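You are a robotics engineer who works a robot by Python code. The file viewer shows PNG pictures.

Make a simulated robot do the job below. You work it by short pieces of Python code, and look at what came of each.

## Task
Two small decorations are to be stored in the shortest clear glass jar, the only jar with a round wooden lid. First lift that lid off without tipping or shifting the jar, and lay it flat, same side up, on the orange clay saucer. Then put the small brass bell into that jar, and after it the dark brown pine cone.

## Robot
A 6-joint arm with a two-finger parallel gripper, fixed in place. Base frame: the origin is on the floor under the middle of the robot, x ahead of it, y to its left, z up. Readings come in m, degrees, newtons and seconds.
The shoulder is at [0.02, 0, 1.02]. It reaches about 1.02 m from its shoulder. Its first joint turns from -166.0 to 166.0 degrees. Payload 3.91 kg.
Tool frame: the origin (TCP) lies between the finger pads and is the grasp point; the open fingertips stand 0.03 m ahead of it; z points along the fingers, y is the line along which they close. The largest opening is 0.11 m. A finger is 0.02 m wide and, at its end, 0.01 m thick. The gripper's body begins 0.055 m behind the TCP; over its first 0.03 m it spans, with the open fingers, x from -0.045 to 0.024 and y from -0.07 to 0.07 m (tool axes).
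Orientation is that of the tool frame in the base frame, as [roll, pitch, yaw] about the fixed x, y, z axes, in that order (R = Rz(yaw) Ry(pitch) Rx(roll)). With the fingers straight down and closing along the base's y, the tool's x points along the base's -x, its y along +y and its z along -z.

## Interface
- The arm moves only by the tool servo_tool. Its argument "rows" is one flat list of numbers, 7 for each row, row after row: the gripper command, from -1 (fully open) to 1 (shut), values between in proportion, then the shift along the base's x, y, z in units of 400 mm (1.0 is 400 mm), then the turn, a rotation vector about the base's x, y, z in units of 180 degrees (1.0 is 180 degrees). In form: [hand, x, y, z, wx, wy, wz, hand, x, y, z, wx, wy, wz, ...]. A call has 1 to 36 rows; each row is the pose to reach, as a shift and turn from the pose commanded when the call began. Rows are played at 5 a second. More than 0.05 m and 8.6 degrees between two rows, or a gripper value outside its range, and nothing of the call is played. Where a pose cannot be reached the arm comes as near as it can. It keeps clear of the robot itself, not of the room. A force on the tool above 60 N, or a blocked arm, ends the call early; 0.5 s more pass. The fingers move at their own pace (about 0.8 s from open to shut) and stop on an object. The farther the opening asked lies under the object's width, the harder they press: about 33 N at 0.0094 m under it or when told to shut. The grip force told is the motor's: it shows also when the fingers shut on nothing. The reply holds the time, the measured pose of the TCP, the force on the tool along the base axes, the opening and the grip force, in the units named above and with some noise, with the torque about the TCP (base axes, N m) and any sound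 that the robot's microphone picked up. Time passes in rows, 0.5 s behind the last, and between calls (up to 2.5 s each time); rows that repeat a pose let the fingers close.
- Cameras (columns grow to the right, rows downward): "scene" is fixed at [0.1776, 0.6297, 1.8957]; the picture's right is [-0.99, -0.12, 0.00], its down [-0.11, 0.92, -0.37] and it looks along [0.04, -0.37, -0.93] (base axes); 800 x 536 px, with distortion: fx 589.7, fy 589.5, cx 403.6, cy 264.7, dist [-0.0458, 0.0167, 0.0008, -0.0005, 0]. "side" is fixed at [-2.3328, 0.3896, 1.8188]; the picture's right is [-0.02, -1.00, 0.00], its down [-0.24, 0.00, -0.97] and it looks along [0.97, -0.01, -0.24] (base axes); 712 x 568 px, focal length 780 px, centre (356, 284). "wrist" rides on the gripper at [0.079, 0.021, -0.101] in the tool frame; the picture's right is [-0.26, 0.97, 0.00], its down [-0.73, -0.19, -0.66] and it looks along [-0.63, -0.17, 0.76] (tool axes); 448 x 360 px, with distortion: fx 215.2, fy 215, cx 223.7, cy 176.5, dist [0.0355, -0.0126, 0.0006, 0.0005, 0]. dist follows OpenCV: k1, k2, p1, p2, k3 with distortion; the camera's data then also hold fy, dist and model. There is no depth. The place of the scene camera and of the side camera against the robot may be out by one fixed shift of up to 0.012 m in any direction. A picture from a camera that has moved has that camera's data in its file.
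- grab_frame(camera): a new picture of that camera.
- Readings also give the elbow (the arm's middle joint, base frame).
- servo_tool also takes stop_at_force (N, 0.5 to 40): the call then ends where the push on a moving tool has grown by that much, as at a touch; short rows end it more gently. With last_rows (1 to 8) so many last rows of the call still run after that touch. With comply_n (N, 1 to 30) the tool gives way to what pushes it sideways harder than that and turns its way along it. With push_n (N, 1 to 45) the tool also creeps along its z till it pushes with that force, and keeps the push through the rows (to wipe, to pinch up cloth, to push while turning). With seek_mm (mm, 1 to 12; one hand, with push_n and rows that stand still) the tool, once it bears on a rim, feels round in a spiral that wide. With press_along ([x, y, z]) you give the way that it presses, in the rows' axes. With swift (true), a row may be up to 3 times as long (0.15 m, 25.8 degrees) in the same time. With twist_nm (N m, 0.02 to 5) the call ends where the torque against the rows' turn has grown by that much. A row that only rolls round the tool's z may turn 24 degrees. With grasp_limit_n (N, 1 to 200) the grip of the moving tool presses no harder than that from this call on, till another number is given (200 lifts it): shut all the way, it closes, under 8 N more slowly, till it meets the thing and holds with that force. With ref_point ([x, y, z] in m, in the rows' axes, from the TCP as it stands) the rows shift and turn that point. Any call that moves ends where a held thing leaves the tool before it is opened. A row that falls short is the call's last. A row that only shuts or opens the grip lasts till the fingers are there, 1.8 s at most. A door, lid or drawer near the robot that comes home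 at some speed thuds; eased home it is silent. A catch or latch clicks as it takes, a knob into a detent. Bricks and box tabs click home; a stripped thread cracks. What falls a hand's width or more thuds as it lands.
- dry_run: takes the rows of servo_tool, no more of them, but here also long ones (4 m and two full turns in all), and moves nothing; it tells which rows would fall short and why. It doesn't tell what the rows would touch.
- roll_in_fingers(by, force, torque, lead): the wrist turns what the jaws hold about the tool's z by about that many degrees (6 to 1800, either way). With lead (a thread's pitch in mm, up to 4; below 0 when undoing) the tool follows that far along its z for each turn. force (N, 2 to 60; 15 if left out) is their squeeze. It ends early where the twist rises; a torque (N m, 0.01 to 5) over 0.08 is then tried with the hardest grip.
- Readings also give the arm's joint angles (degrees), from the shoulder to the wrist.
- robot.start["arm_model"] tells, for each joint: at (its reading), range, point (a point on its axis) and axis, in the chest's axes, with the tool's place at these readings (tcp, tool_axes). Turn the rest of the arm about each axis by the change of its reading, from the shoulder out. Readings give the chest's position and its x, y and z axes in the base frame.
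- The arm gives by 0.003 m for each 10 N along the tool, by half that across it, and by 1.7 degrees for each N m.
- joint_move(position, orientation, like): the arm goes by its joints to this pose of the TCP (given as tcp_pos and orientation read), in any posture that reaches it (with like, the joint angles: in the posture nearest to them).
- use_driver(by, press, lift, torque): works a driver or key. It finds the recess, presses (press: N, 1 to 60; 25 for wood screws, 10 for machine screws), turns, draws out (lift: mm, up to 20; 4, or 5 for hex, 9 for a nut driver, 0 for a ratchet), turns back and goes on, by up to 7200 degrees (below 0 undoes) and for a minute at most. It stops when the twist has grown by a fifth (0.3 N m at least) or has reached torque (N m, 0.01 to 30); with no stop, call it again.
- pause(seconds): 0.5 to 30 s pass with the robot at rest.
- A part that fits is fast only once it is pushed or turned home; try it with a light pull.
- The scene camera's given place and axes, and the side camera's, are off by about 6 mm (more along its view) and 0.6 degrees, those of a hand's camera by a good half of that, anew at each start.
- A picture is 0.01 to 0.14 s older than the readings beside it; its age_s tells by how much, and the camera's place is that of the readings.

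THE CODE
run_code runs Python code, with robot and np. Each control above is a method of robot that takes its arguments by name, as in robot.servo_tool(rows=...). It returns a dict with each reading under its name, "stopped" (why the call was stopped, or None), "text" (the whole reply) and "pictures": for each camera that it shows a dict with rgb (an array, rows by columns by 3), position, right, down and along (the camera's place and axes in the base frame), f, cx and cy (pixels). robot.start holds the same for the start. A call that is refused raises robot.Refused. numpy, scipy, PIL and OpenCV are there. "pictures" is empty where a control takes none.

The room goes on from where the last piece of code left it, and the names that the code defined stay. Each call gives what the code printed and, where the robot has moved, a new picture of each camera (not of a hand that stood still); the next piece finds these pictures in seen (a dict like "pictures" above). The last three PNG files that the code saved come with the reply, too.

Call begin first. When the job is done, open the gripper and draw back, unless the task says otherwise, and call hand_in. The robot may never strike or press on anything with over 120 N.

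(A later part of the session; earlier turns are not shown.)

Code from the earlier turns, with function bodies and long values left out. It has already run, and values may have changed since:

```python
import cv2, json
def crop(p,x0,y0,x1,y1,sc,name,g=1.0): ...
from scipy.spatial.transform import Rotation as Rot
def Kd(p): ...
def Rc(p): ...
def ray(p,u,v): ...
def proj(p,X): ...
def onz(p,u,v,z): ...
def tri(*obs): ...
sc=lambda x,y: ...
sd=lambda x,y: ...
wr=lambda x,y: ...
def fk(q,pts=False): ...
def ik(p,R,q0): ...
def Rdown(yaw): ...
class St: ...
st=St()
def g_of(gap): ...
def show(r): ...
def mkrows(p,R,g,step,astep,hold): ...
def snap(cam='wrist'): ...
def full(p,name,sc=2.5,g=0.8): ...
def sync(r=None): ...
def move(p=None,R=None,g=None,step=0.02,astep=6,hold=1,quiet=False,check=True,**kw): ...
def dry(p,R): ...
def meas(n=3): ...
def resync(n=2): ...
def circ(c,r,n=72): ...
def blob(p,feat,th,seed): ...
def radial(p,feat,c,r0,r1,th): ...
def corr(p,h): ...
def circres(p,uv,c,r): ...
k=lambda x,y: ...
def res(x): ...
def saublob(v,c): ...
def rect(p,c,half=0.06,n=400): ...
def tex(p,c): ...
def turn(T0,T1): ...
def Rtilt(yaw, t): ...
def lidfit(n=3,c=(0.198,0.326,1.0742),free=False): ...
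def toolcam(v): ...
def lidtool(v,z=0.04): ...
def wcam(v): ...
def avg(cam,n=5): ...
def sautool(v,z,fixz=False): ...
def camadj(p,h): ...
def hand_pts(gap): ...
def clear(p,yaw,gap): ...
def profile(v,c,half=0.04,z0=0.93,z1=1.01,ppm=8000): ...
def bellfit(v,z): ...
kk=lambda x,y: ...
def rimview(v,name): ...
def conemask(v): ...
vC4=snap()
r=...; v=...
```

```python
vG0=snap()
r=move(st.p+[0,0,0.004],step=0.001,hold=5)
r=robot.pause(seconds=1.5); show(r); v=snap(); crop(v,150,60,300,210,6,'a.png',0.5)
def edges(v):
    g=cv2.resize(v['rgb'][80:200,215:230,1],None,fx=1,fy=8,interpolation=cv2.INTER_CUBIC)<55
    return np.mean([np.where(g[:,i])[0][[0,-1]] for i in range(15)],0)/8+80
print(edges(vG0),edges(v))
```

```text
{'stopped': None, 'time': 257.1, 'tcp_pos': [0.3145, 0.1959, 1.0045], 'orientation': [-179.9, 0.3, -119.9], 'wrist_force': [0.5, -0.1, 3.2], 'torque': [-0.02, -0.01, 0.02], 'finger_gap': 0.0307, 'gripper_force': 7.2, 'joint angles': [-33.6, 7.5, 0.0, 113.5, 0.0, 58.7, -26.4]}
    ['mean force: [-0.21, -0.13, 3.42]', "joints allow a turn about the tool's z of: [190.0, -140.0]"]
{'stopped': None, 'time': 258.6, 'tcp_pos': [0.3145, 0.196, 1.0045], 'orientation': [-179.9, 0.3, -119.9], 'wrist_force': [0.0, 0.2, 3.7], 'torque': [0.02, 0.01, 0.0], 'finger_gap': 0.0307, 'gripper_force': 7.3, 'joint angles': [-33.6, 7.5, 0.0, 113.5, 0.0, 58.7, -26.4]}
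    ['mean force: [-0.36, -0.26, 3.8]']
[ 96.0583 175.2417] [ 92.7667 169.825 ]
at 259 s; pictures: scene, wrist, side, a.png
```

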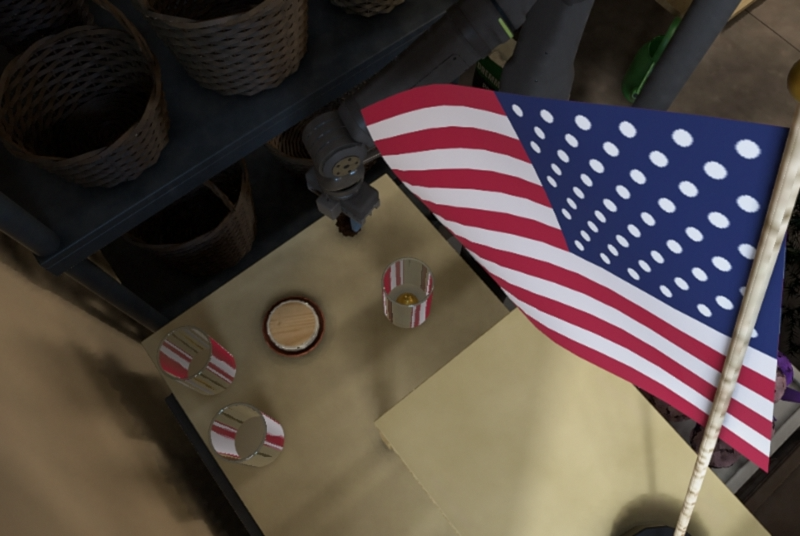

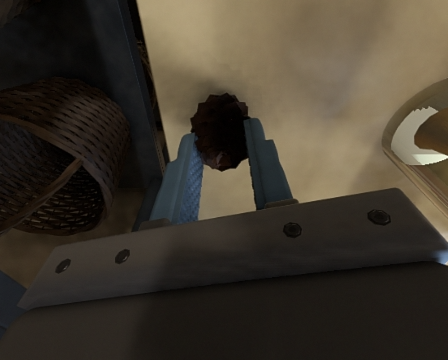

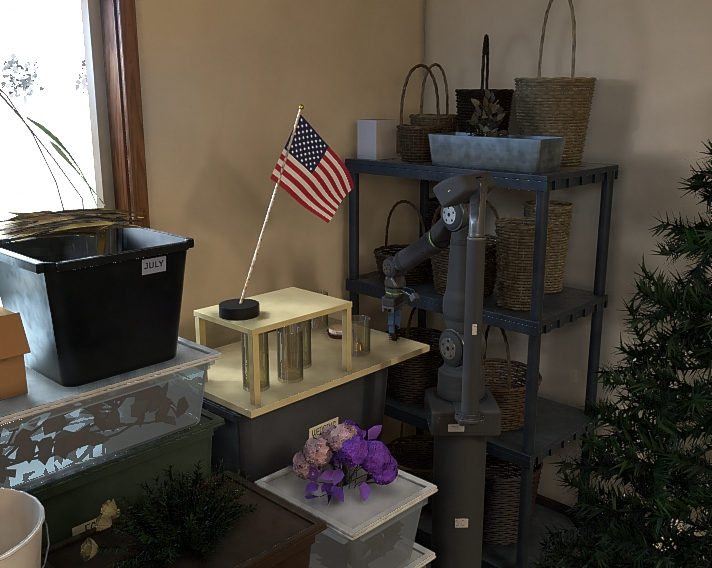

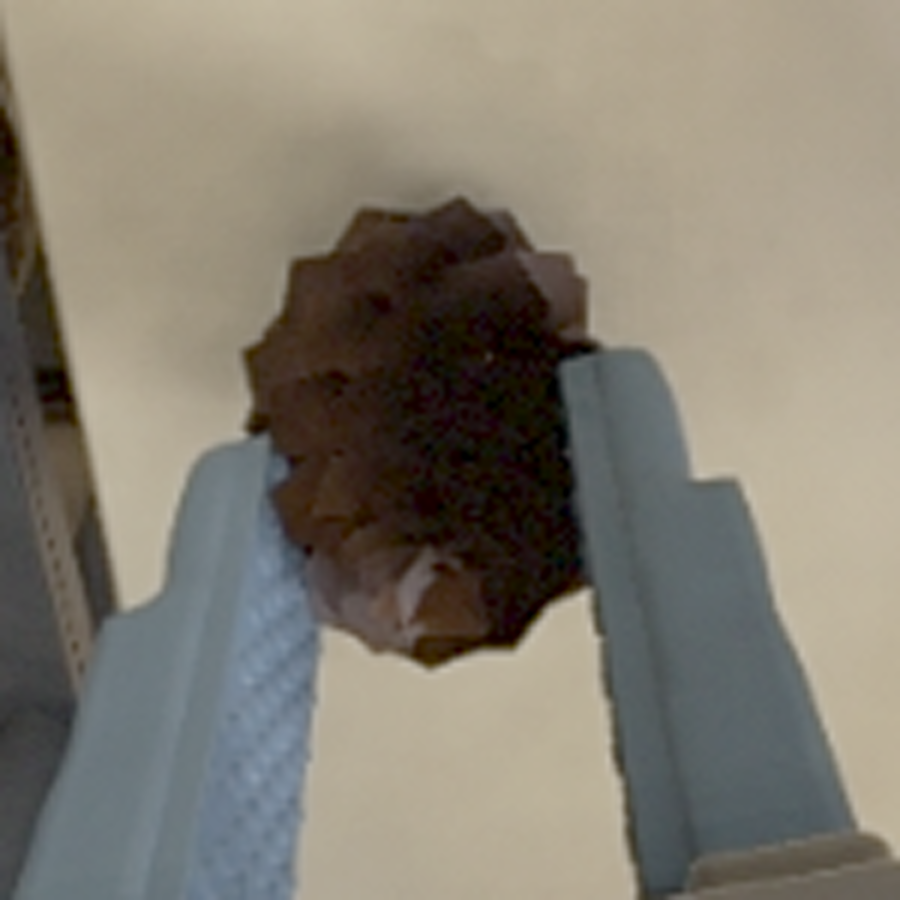

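```python
r=move(g=g_of(0.036),hold=6,quiet=True)
r=move(g=g_of(0.060),hold=6,quiet=True)
resync(2); print(st.p)
r=move((0.3150,0.1952,0.983),240,step=0.002,hold=2,stop_at_force=2.5); v=snap(); crop(v,150,60,300,210,6,'a.png',0.5)
if not r['stopped']:
    r=move(g=1,hold=12,grasp_limit_n=6); v=snap(); crop(v,150,60,300,210,6,'b.png',0.5); vG0=v
    r=robot.pause(seconds=1.5); show(r)
```

```text
[0.3137 0.1965 1.0023]
{'stopped': None, 'time': 267.1, 'tcp_pos': [0.3157, 0.1943, 0.9825], 'orientation': [-179.6, -0.2, -120.0], 'wrist_force': [-0.1, 0.0, -0.5], 'torque': [-0.01, 0.02, 0.0], 'finger_gap': 0.0599, 'gripper_force': 0.1, 'joint angles': [-33.6, 9.7, 0.0, 114.8, -0.6, 55.6, -26.1]}
    ['mean force: [-0.14, 0.28, 0.45]', "joints allow a turn about the tool's z of: [190.0, -140.0]"]
{'stopped': None, 'time': 271.6, 'tcp_pos': [0.3158, 0.1942, 0.9826], 'orientation': [180.0, -0.6, -120.0], 'wrist_force': [0.7, 0.2, 1.0], 'torque': [0.01, 0.02, -0.03], 'finger_gap': 0.0419, 'gripper_force': 7.7, 'joint angles': [-33.4, 9.9, 0.0, 114.5, -0.3, 56.1, -26.4]}
    ['mean force: [0.02, -0.06, 0.06]', "joints allow a turn about the tool's z of: [190.0, -140.0]"]
{'stopped': None, 'time': 273.1, 'tcp_pos': [0.3158, 0.1942, 0.9826], 'orientation': [180.0, -0.6, -120.0], 'wrist_force': [0.8, 0.1, 0.0], 'torque': [0.03, 0.0, 0.0], 'finger_gap': 0.0419, 'gripper_force': 8.2, 'joint angles': [-33.4, 9.9, 0.0, 114.5, -0.3, 56.1, -26.4]}
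    ['mean force: [0.13, 0.0, -0.07]']
at 273 s; pictures: scene, wrist, side, a.png, b.png
```

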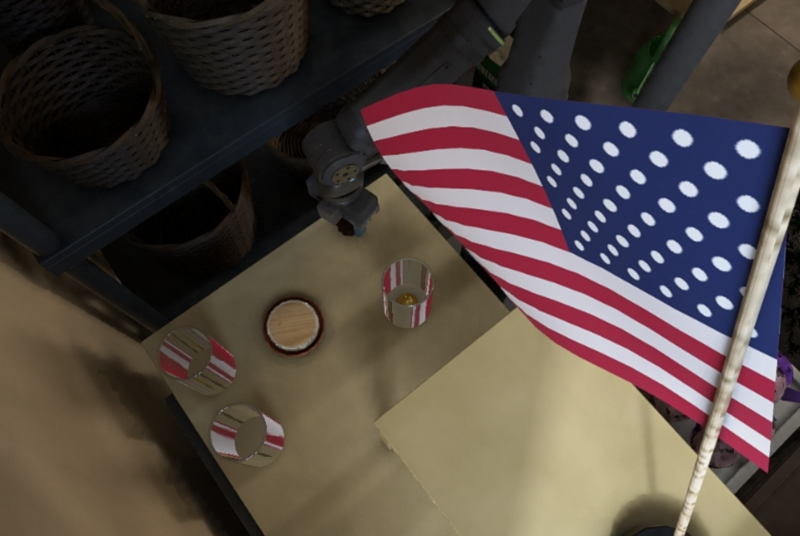

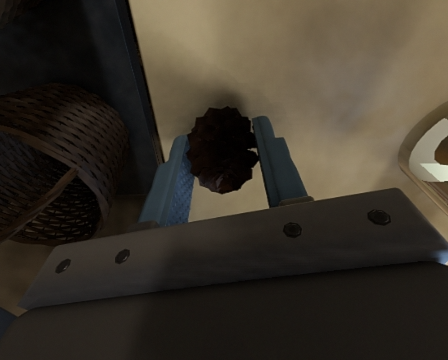

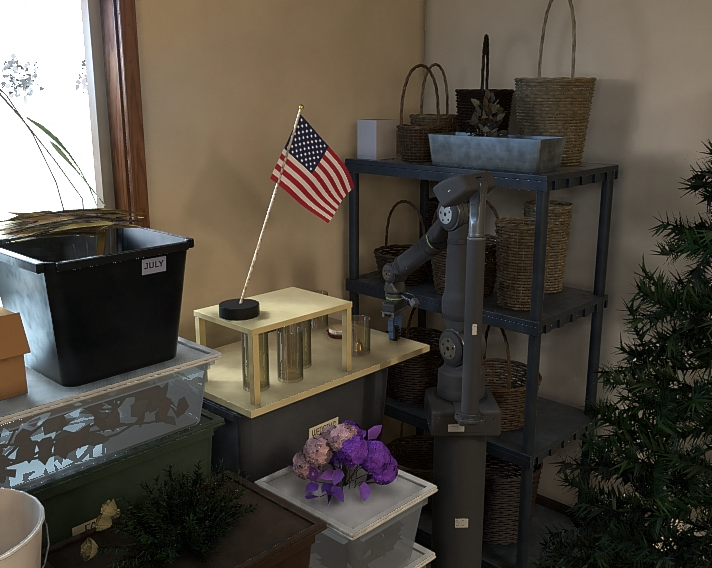

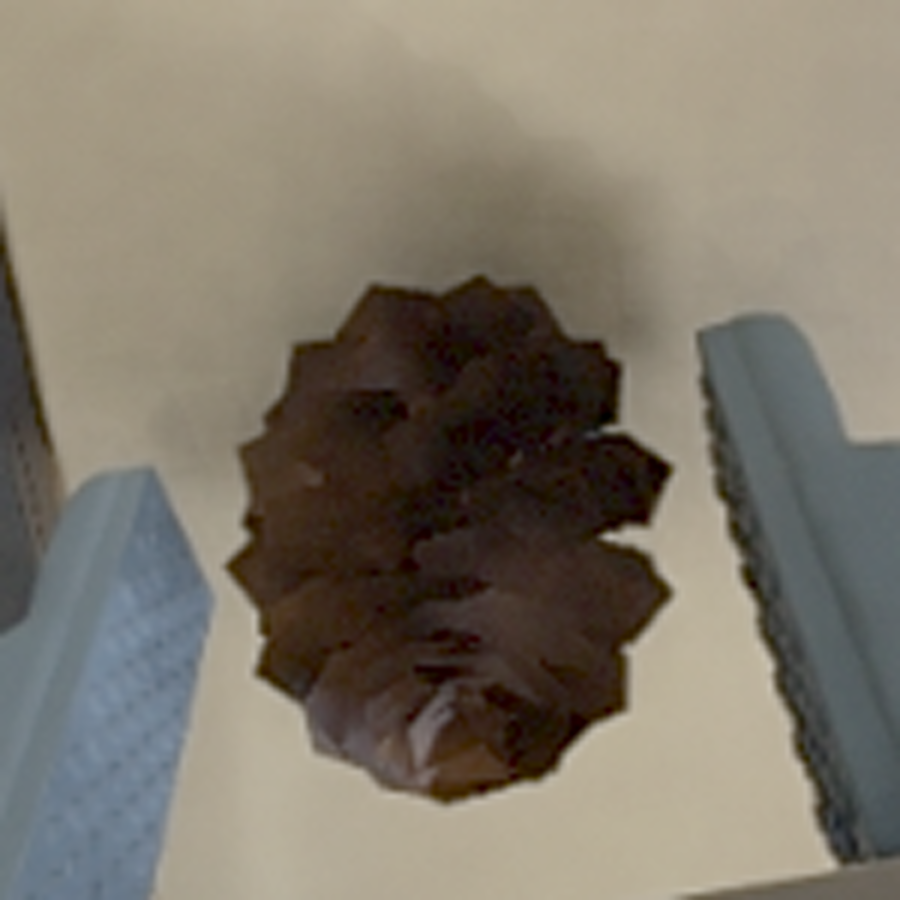

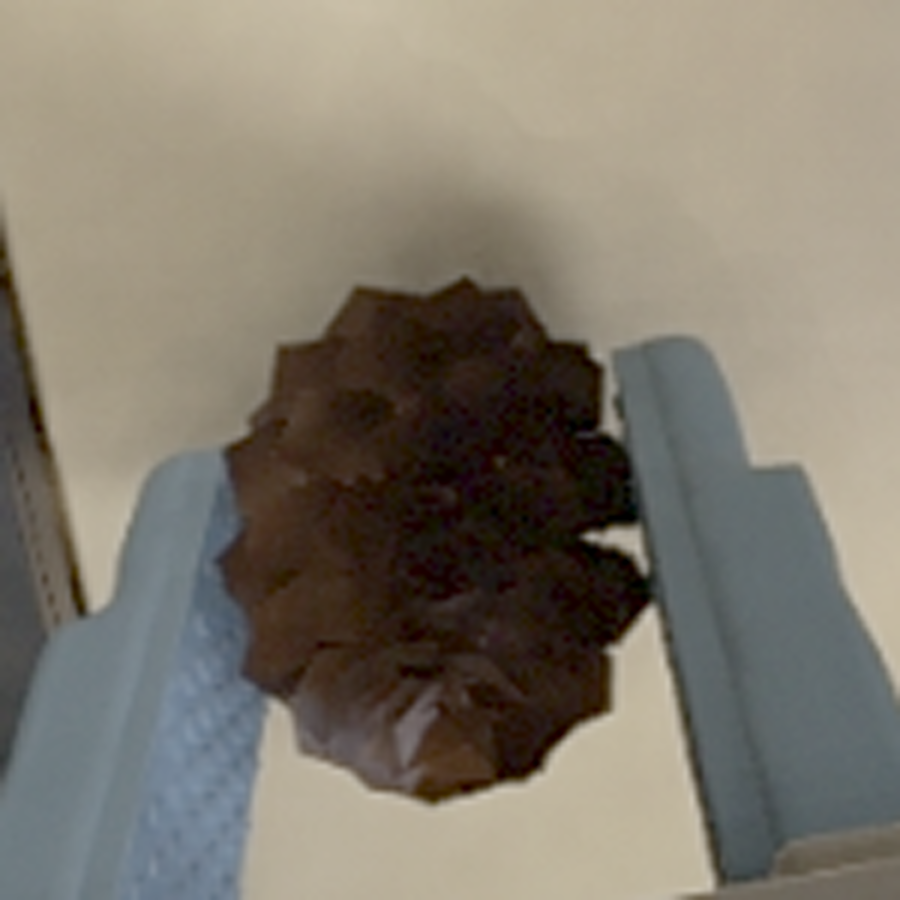

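```python
r=move(st.p+[0,0,0.006],step=0.001,hold=5); v=snap(); print(edges(vG0),edges(v)); crop(v,150,60,300,210,6,'a.png',0.5)
if r['finger_gap']>0.0412:
    r=move(st.p+[0,0,0.025],step=0.004,hold=3)
    r=robot.pause(seconds=2); show(r); v=snap(); print(edges(v)); crop(v,150,60,300,210,6,'b.png',0.5)
```

```text
{'stopped': None, 'time': 275.8, 'tcp_pos': [0.3155, 0.1951, 0.9886], 'orientation': [180.0, -0.7, -120.0], 'wrist_force': [-0.7, -0.2, -0.4], 'torque': [0.03, 0.01, -0.01], 'finger_gap': 0.0419, 'gripper_force': 8.0, 'joint angles': [-33.4, 9.3, 0.0, 114.2, -0.3, 57.0, -26.4]}
    ['mean force: [0.36, 0.04, -0.29]', "joints allow a turn about the tool's z of: [190.0, -140.0]"]
[ 99.075  192.8333] [101.4167 192.8333]
{'stopped': None, 'time': 278.1, 'tcp_pos': [0.316, 0.1938, 1.0129], 'orientation': [180.0, -0.6, -120.0], 'wrist_force': [0.9, 0.6, -0.8], 'torque': [0.03, 0.01, 0.04], 'finger_gap': 0.0419, 'gripper_force': 7.6, 'joint angles': [-33.4, 7.1, 0.0, 112.3, -0.3, 61.1, -26.5]}
    ['mean force: [-0.16, -0.13, -0.23]', "joints allow a turn about the tool's z of: [190.0, -140.0]"]
{'stopped': None, 'time': 280.1, 'tcp_pos': [0.3156, 0.1945, 1.0136], 'orientation': [180.0, -0.7, -120.0], 'wrist_force': [-0.3, 0.3, -1.3], 'torque': [0.02, -0.01, 0.01], 'finger_gap': 0.0419, 'gripper_force': 7.4, 'joint angles': [-33.4, 7.0, 0.0, 112.2, -0.3, 61.3, -26.5]}
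    ['mean force: [-0.01, -0.05, -0.2]']
[108.0917 192.9   ]
at 280 s; pictures: scene, wrist, side, a.png, b.png
```

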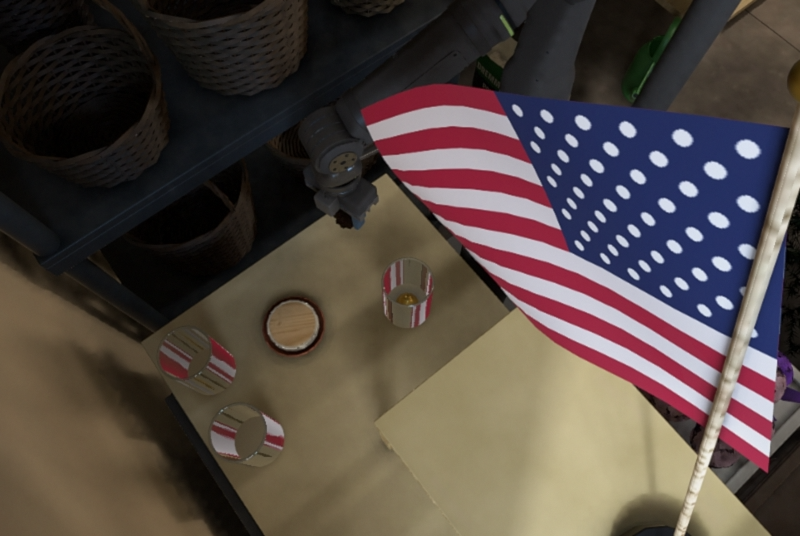

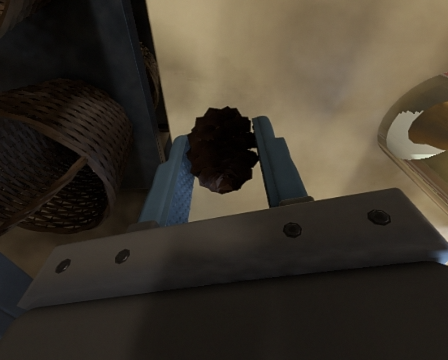

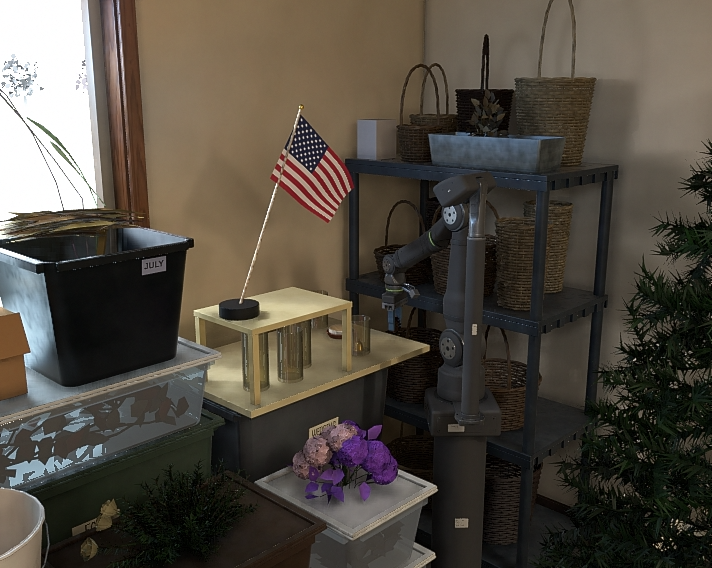

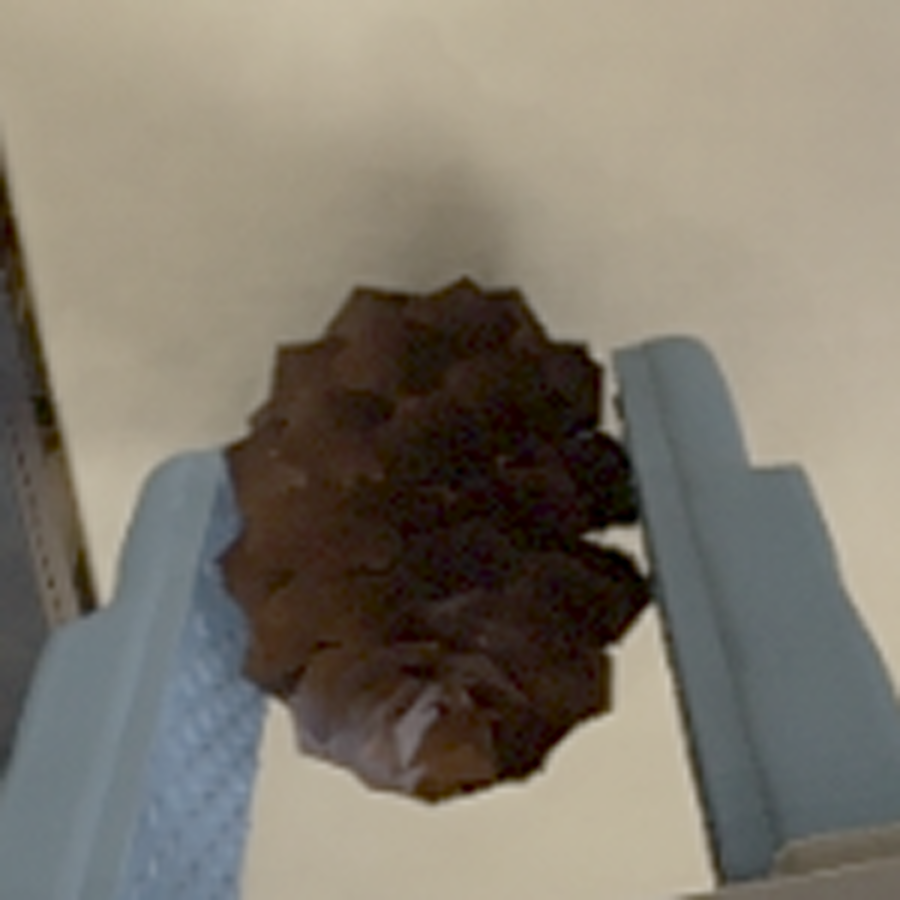

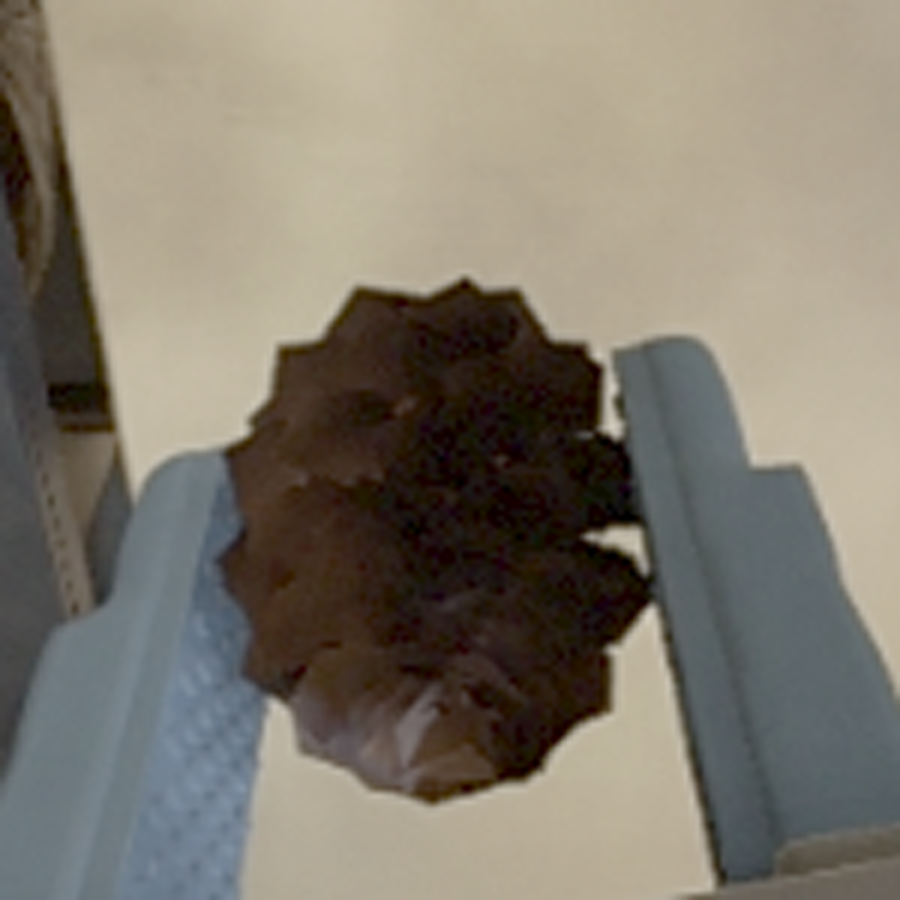

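```python
r=move((0.312,0.225,1.126),240,step=0.01,quiet=True)
r=move((0.27,0.295,1.126),240,step=0.01,quiet=True)
r=move((0.1968,0.3258,1.126),240,step=0.01,hold=2)
resync(2); print(st.p,Rot.from_matrix(st.R).as_euler('xyz',degrees=True))
r=move((0.1968,0.3258,1.098),240,step=0.003,hold=3,stop_at_force=2.5)
v=snap(); full(v,'a.png'); rimview(v,'b.png')
```

```text
{'stopped': None, 'time': 288.4, 'tcp_pos': [0.1966, 0.3255, 1.1264], 'orientation': [180.0, -0.6, -120.0], 'wrist_force': [-0.3, -0.1, -0.8], 'torque': [0.03, 0.01, -0.01], 'finger_gap': 0.0419, 'gripper_force': 7.3, 'joint angles': [-61.4, 2.3, 0.0, 99.3, 0.0, 79.0, 1.4]}
    ['mean force: [-0.1, -0.43, -0.26]', "joints allow a turn about the tool's z of: [170.0, -170.0]"]
[0.1968 0.3254 1.1265] [-180.    -0.6 -120. ]
{'stopped': None, 'time': 292.6, 'tcp_pos': [0.1967, 0.325, 1.0977], 'orientation': [-179.9, 0.2, -120.1], 'wrist_force': [0.8, 0.0, 0.4], 'torque': [0.01, 0.0, 0.03], 'finger_gap': 0.0419, 'gripper_force': 7.7, 'joint angles': [-61.4, 3.2, 0.0, 102.7, -0.1, 74.0, 1.4]}
    ['mean force: [0.16, -0.09, -0.15]', "joints allow a turn about the tool's z of: [170.0, -170.0]"]
at 293 s; pictures: scene, wrist, side, a.png, b.png
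```

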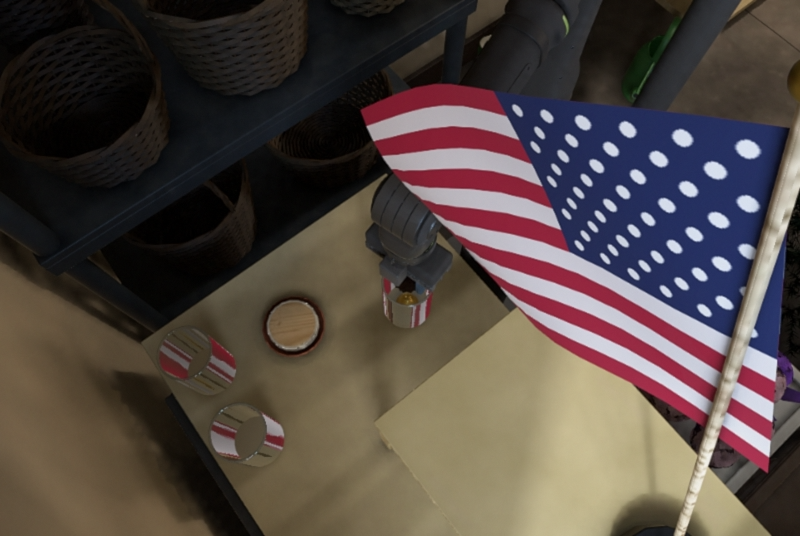

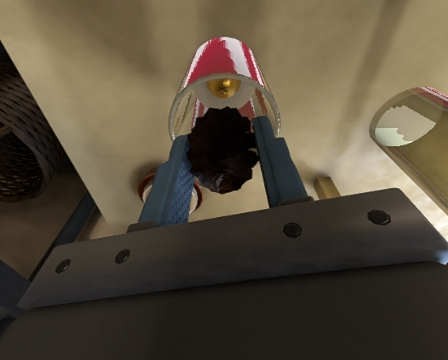

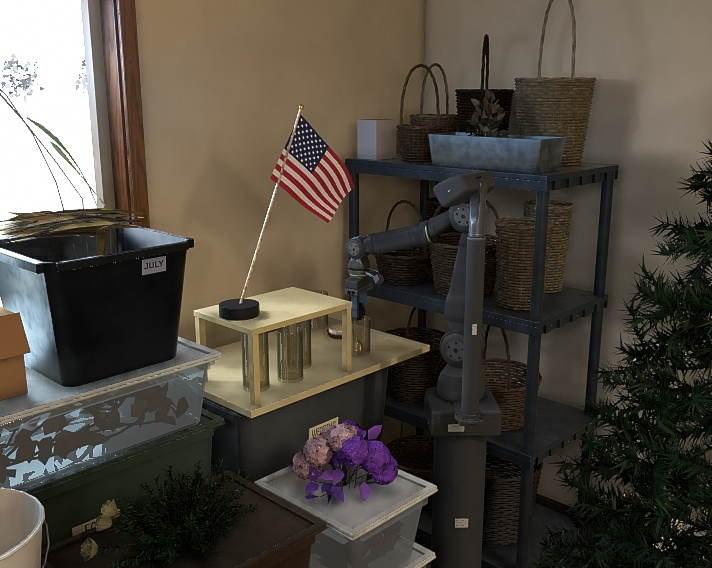

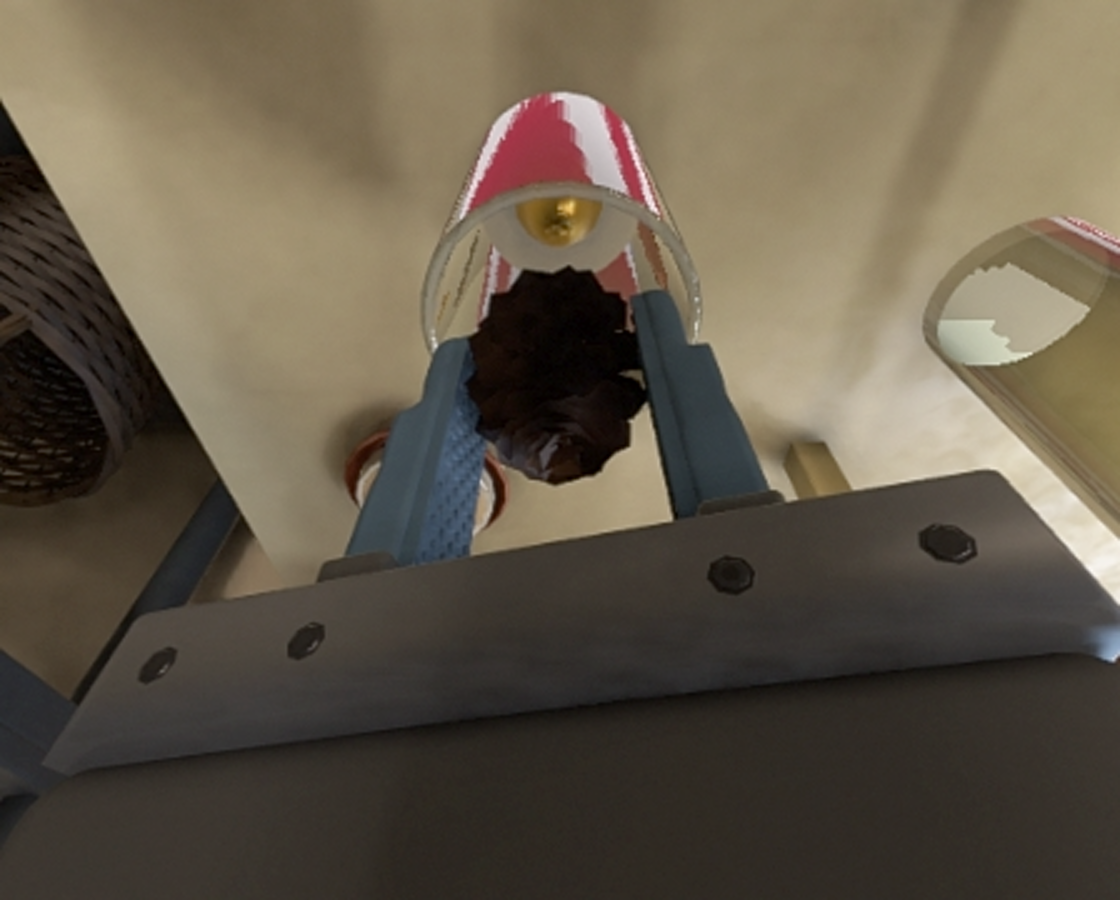

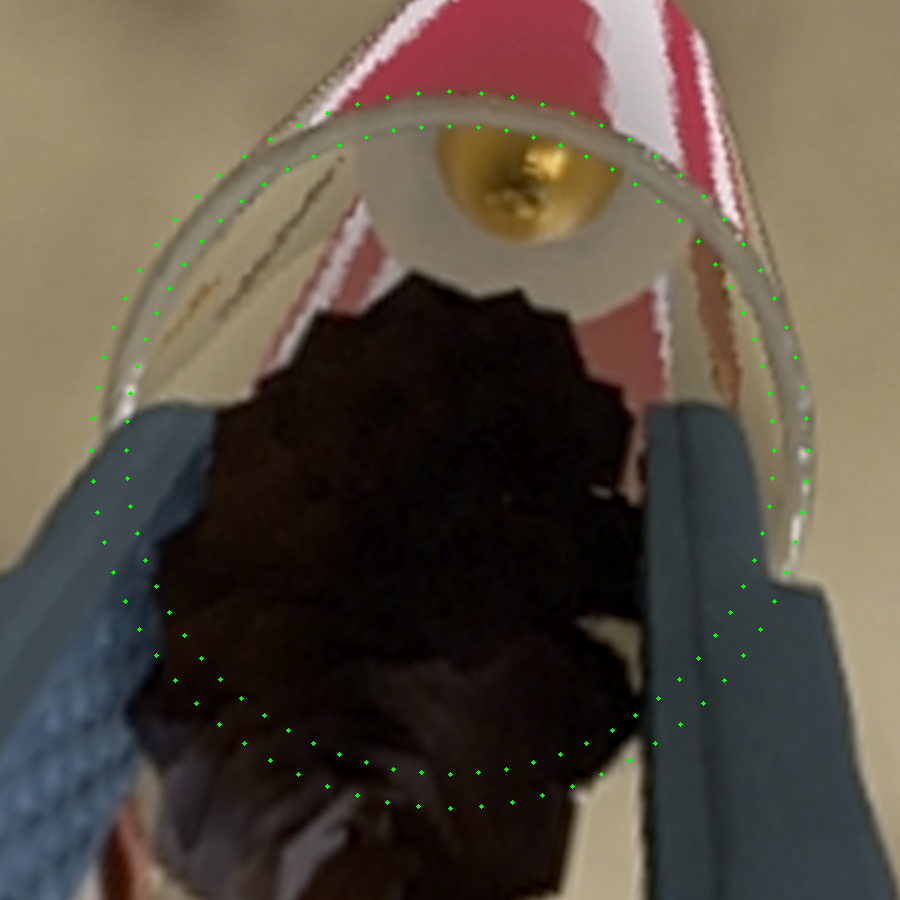

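```python
r=move(st.p+[-0.0006,0.0005,-0.002],step=0.001,hold=2,quiet=True)
v=snap(); rimview(v,'a.png')
r=move(st.p+[0,0,-0.0305],step=0.0015,hold=3,stop_at_force=2.5)
v=snap(); rimview(v,'b.png'); full(v,'c.png',g=0.7)
```

```text
{'stopped': None, 'time': 299.7, 'tcp_pos': [0.1964, 0.3249, 1.0651], 'orientation': [-179.9, 0.2, -120.1], 'wrist_force': [-0.3, 0.1, -0.8], 'torque': [0.04, 0.0, 0.01], 'finger_gap': 0.0419, 'gripper_force': 7.4, 'joint angles': [-61.5, 5.1, 0.0, 105.8, -0.1, 69.1, 1.6]}
    ['mean force: [-0.04, 0.07, -0.04]', "joints allow a turn about the tool's z of: [170.0, -170.0]"]
at 300 s; pictures: scene, wrist, side, a.png, b.png, c.png
```

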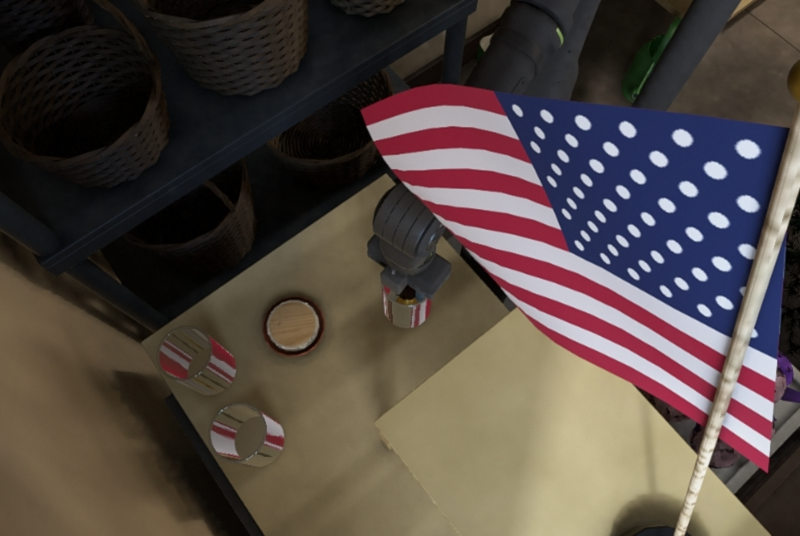

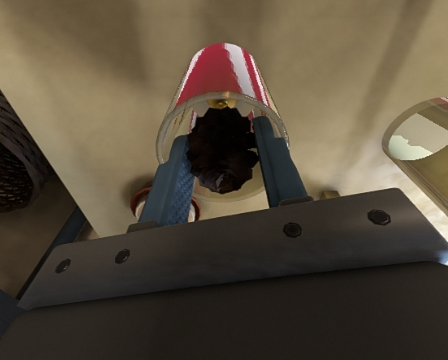

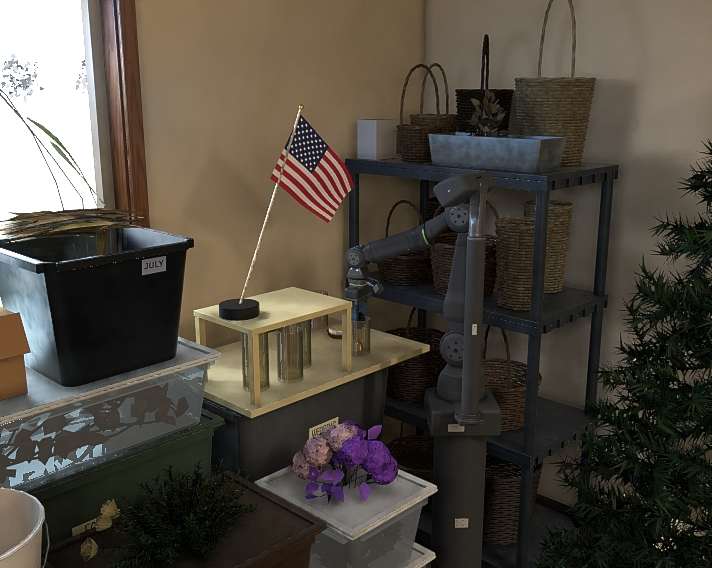

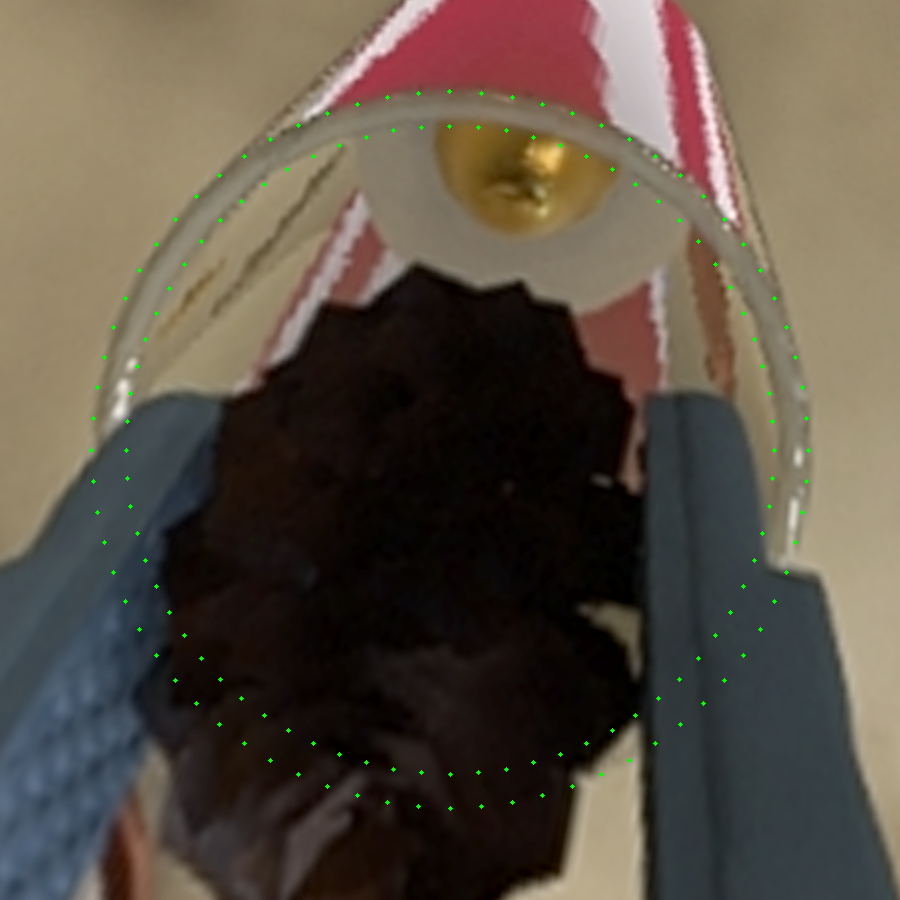

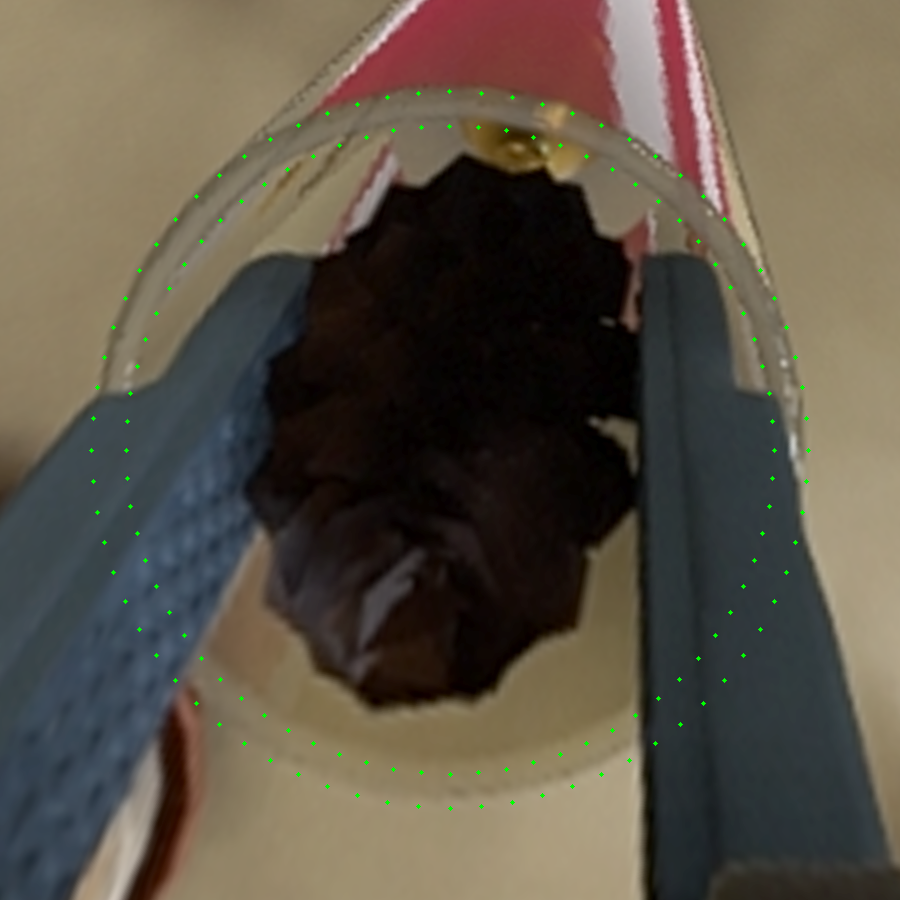

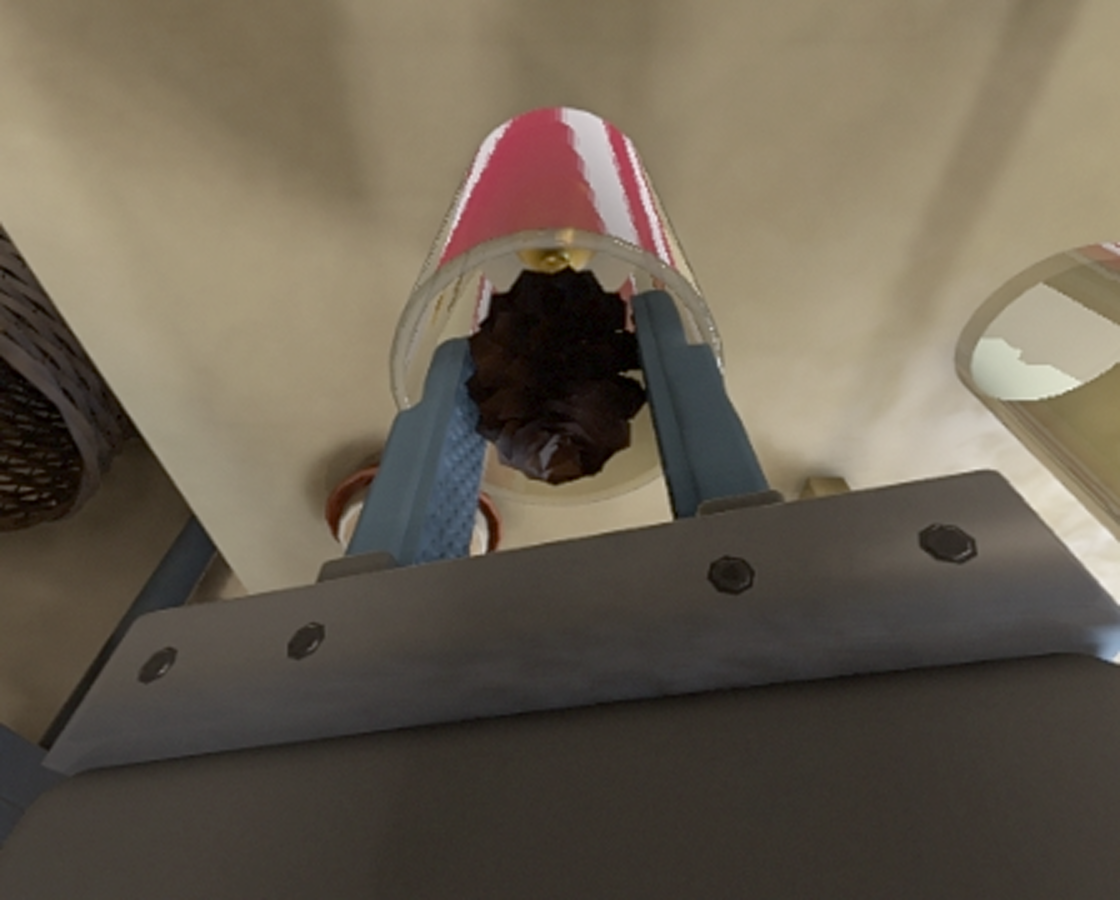

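```python
r=move(st.p+[0,0,-0.002],step=0.0006,hold=2,stop_at_force=2.5)
r=move(g=g_of(0.0457),hold=8)
r=robot.pause(seconds=1.5); show(r)
v=snap(); rimview(v,'b.png'); full(v,'c.png',g=0.7)
d=snap('side'); crop(d,335,290,395,365,12,'a.png',0.7)
```

```text
{'stopped': None, 'time': 301.3, 'tcp_pos': [0.1965, 0.3255, 1.0632], 'orientation': [-179.9, 0.2, -120.1], 'wrist_force': [-0.8, 0.4, -0.2], 'torque': [0.0, 0.04, -0.01], 'finger_gap': 0.0419, 'gripper_force': 8.0, 'joint angles': [-61.5, 5.3, 0.0, 106.1, -0.1, 68.6, 1.6]}
    ['mean force: [-0.21, -0.04, 0.09]', "joints allow a turn about the tool's z of: [170.0, -170.0]"]
{'stopped': None, 'time': 303.3, 'tcp_pos': [0.1964, 0.3255, 1.0631], 'orientation': [-179.9, 0.2, -120.1], 'wrist_force': [-0.3, 0.8, -0.1], 'torque': [-0.04, -0.02, -0.03], 'finger_gap': 0.0442, 'gripper_force': 0.2, 'joint angles': [-61.6, 5.3, 0.0, 106.1, -0.2, 68.6, 1.6]}
    ['mean force: [0.09, -0.03, -0.19]', "joints allow a turn about the tool's z of: [170.0, -170.0]"]
{'stopped': None, 'time': 304.8, 'tcp_pos': [0.1964, 0.3255, 1.0631], 'orientation': [-179.9, 0.2, -120.1], 'wrist_force': [-0.1, 0.3, -0.5], 'torque': [-0.03, 0.0, -0.03], 'finger_gap': 0.0442, 'gripper_force': 0.1, 'joint angles': [-61.6, 5.3, 0.0, 106.1, -0.2, 68.6, 1.6]}
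    ['mean force: [-0.12, -0.03, -0.3]']
at 305 s; pictures: scene, wrist, side, b.png, c.png, a.png
```

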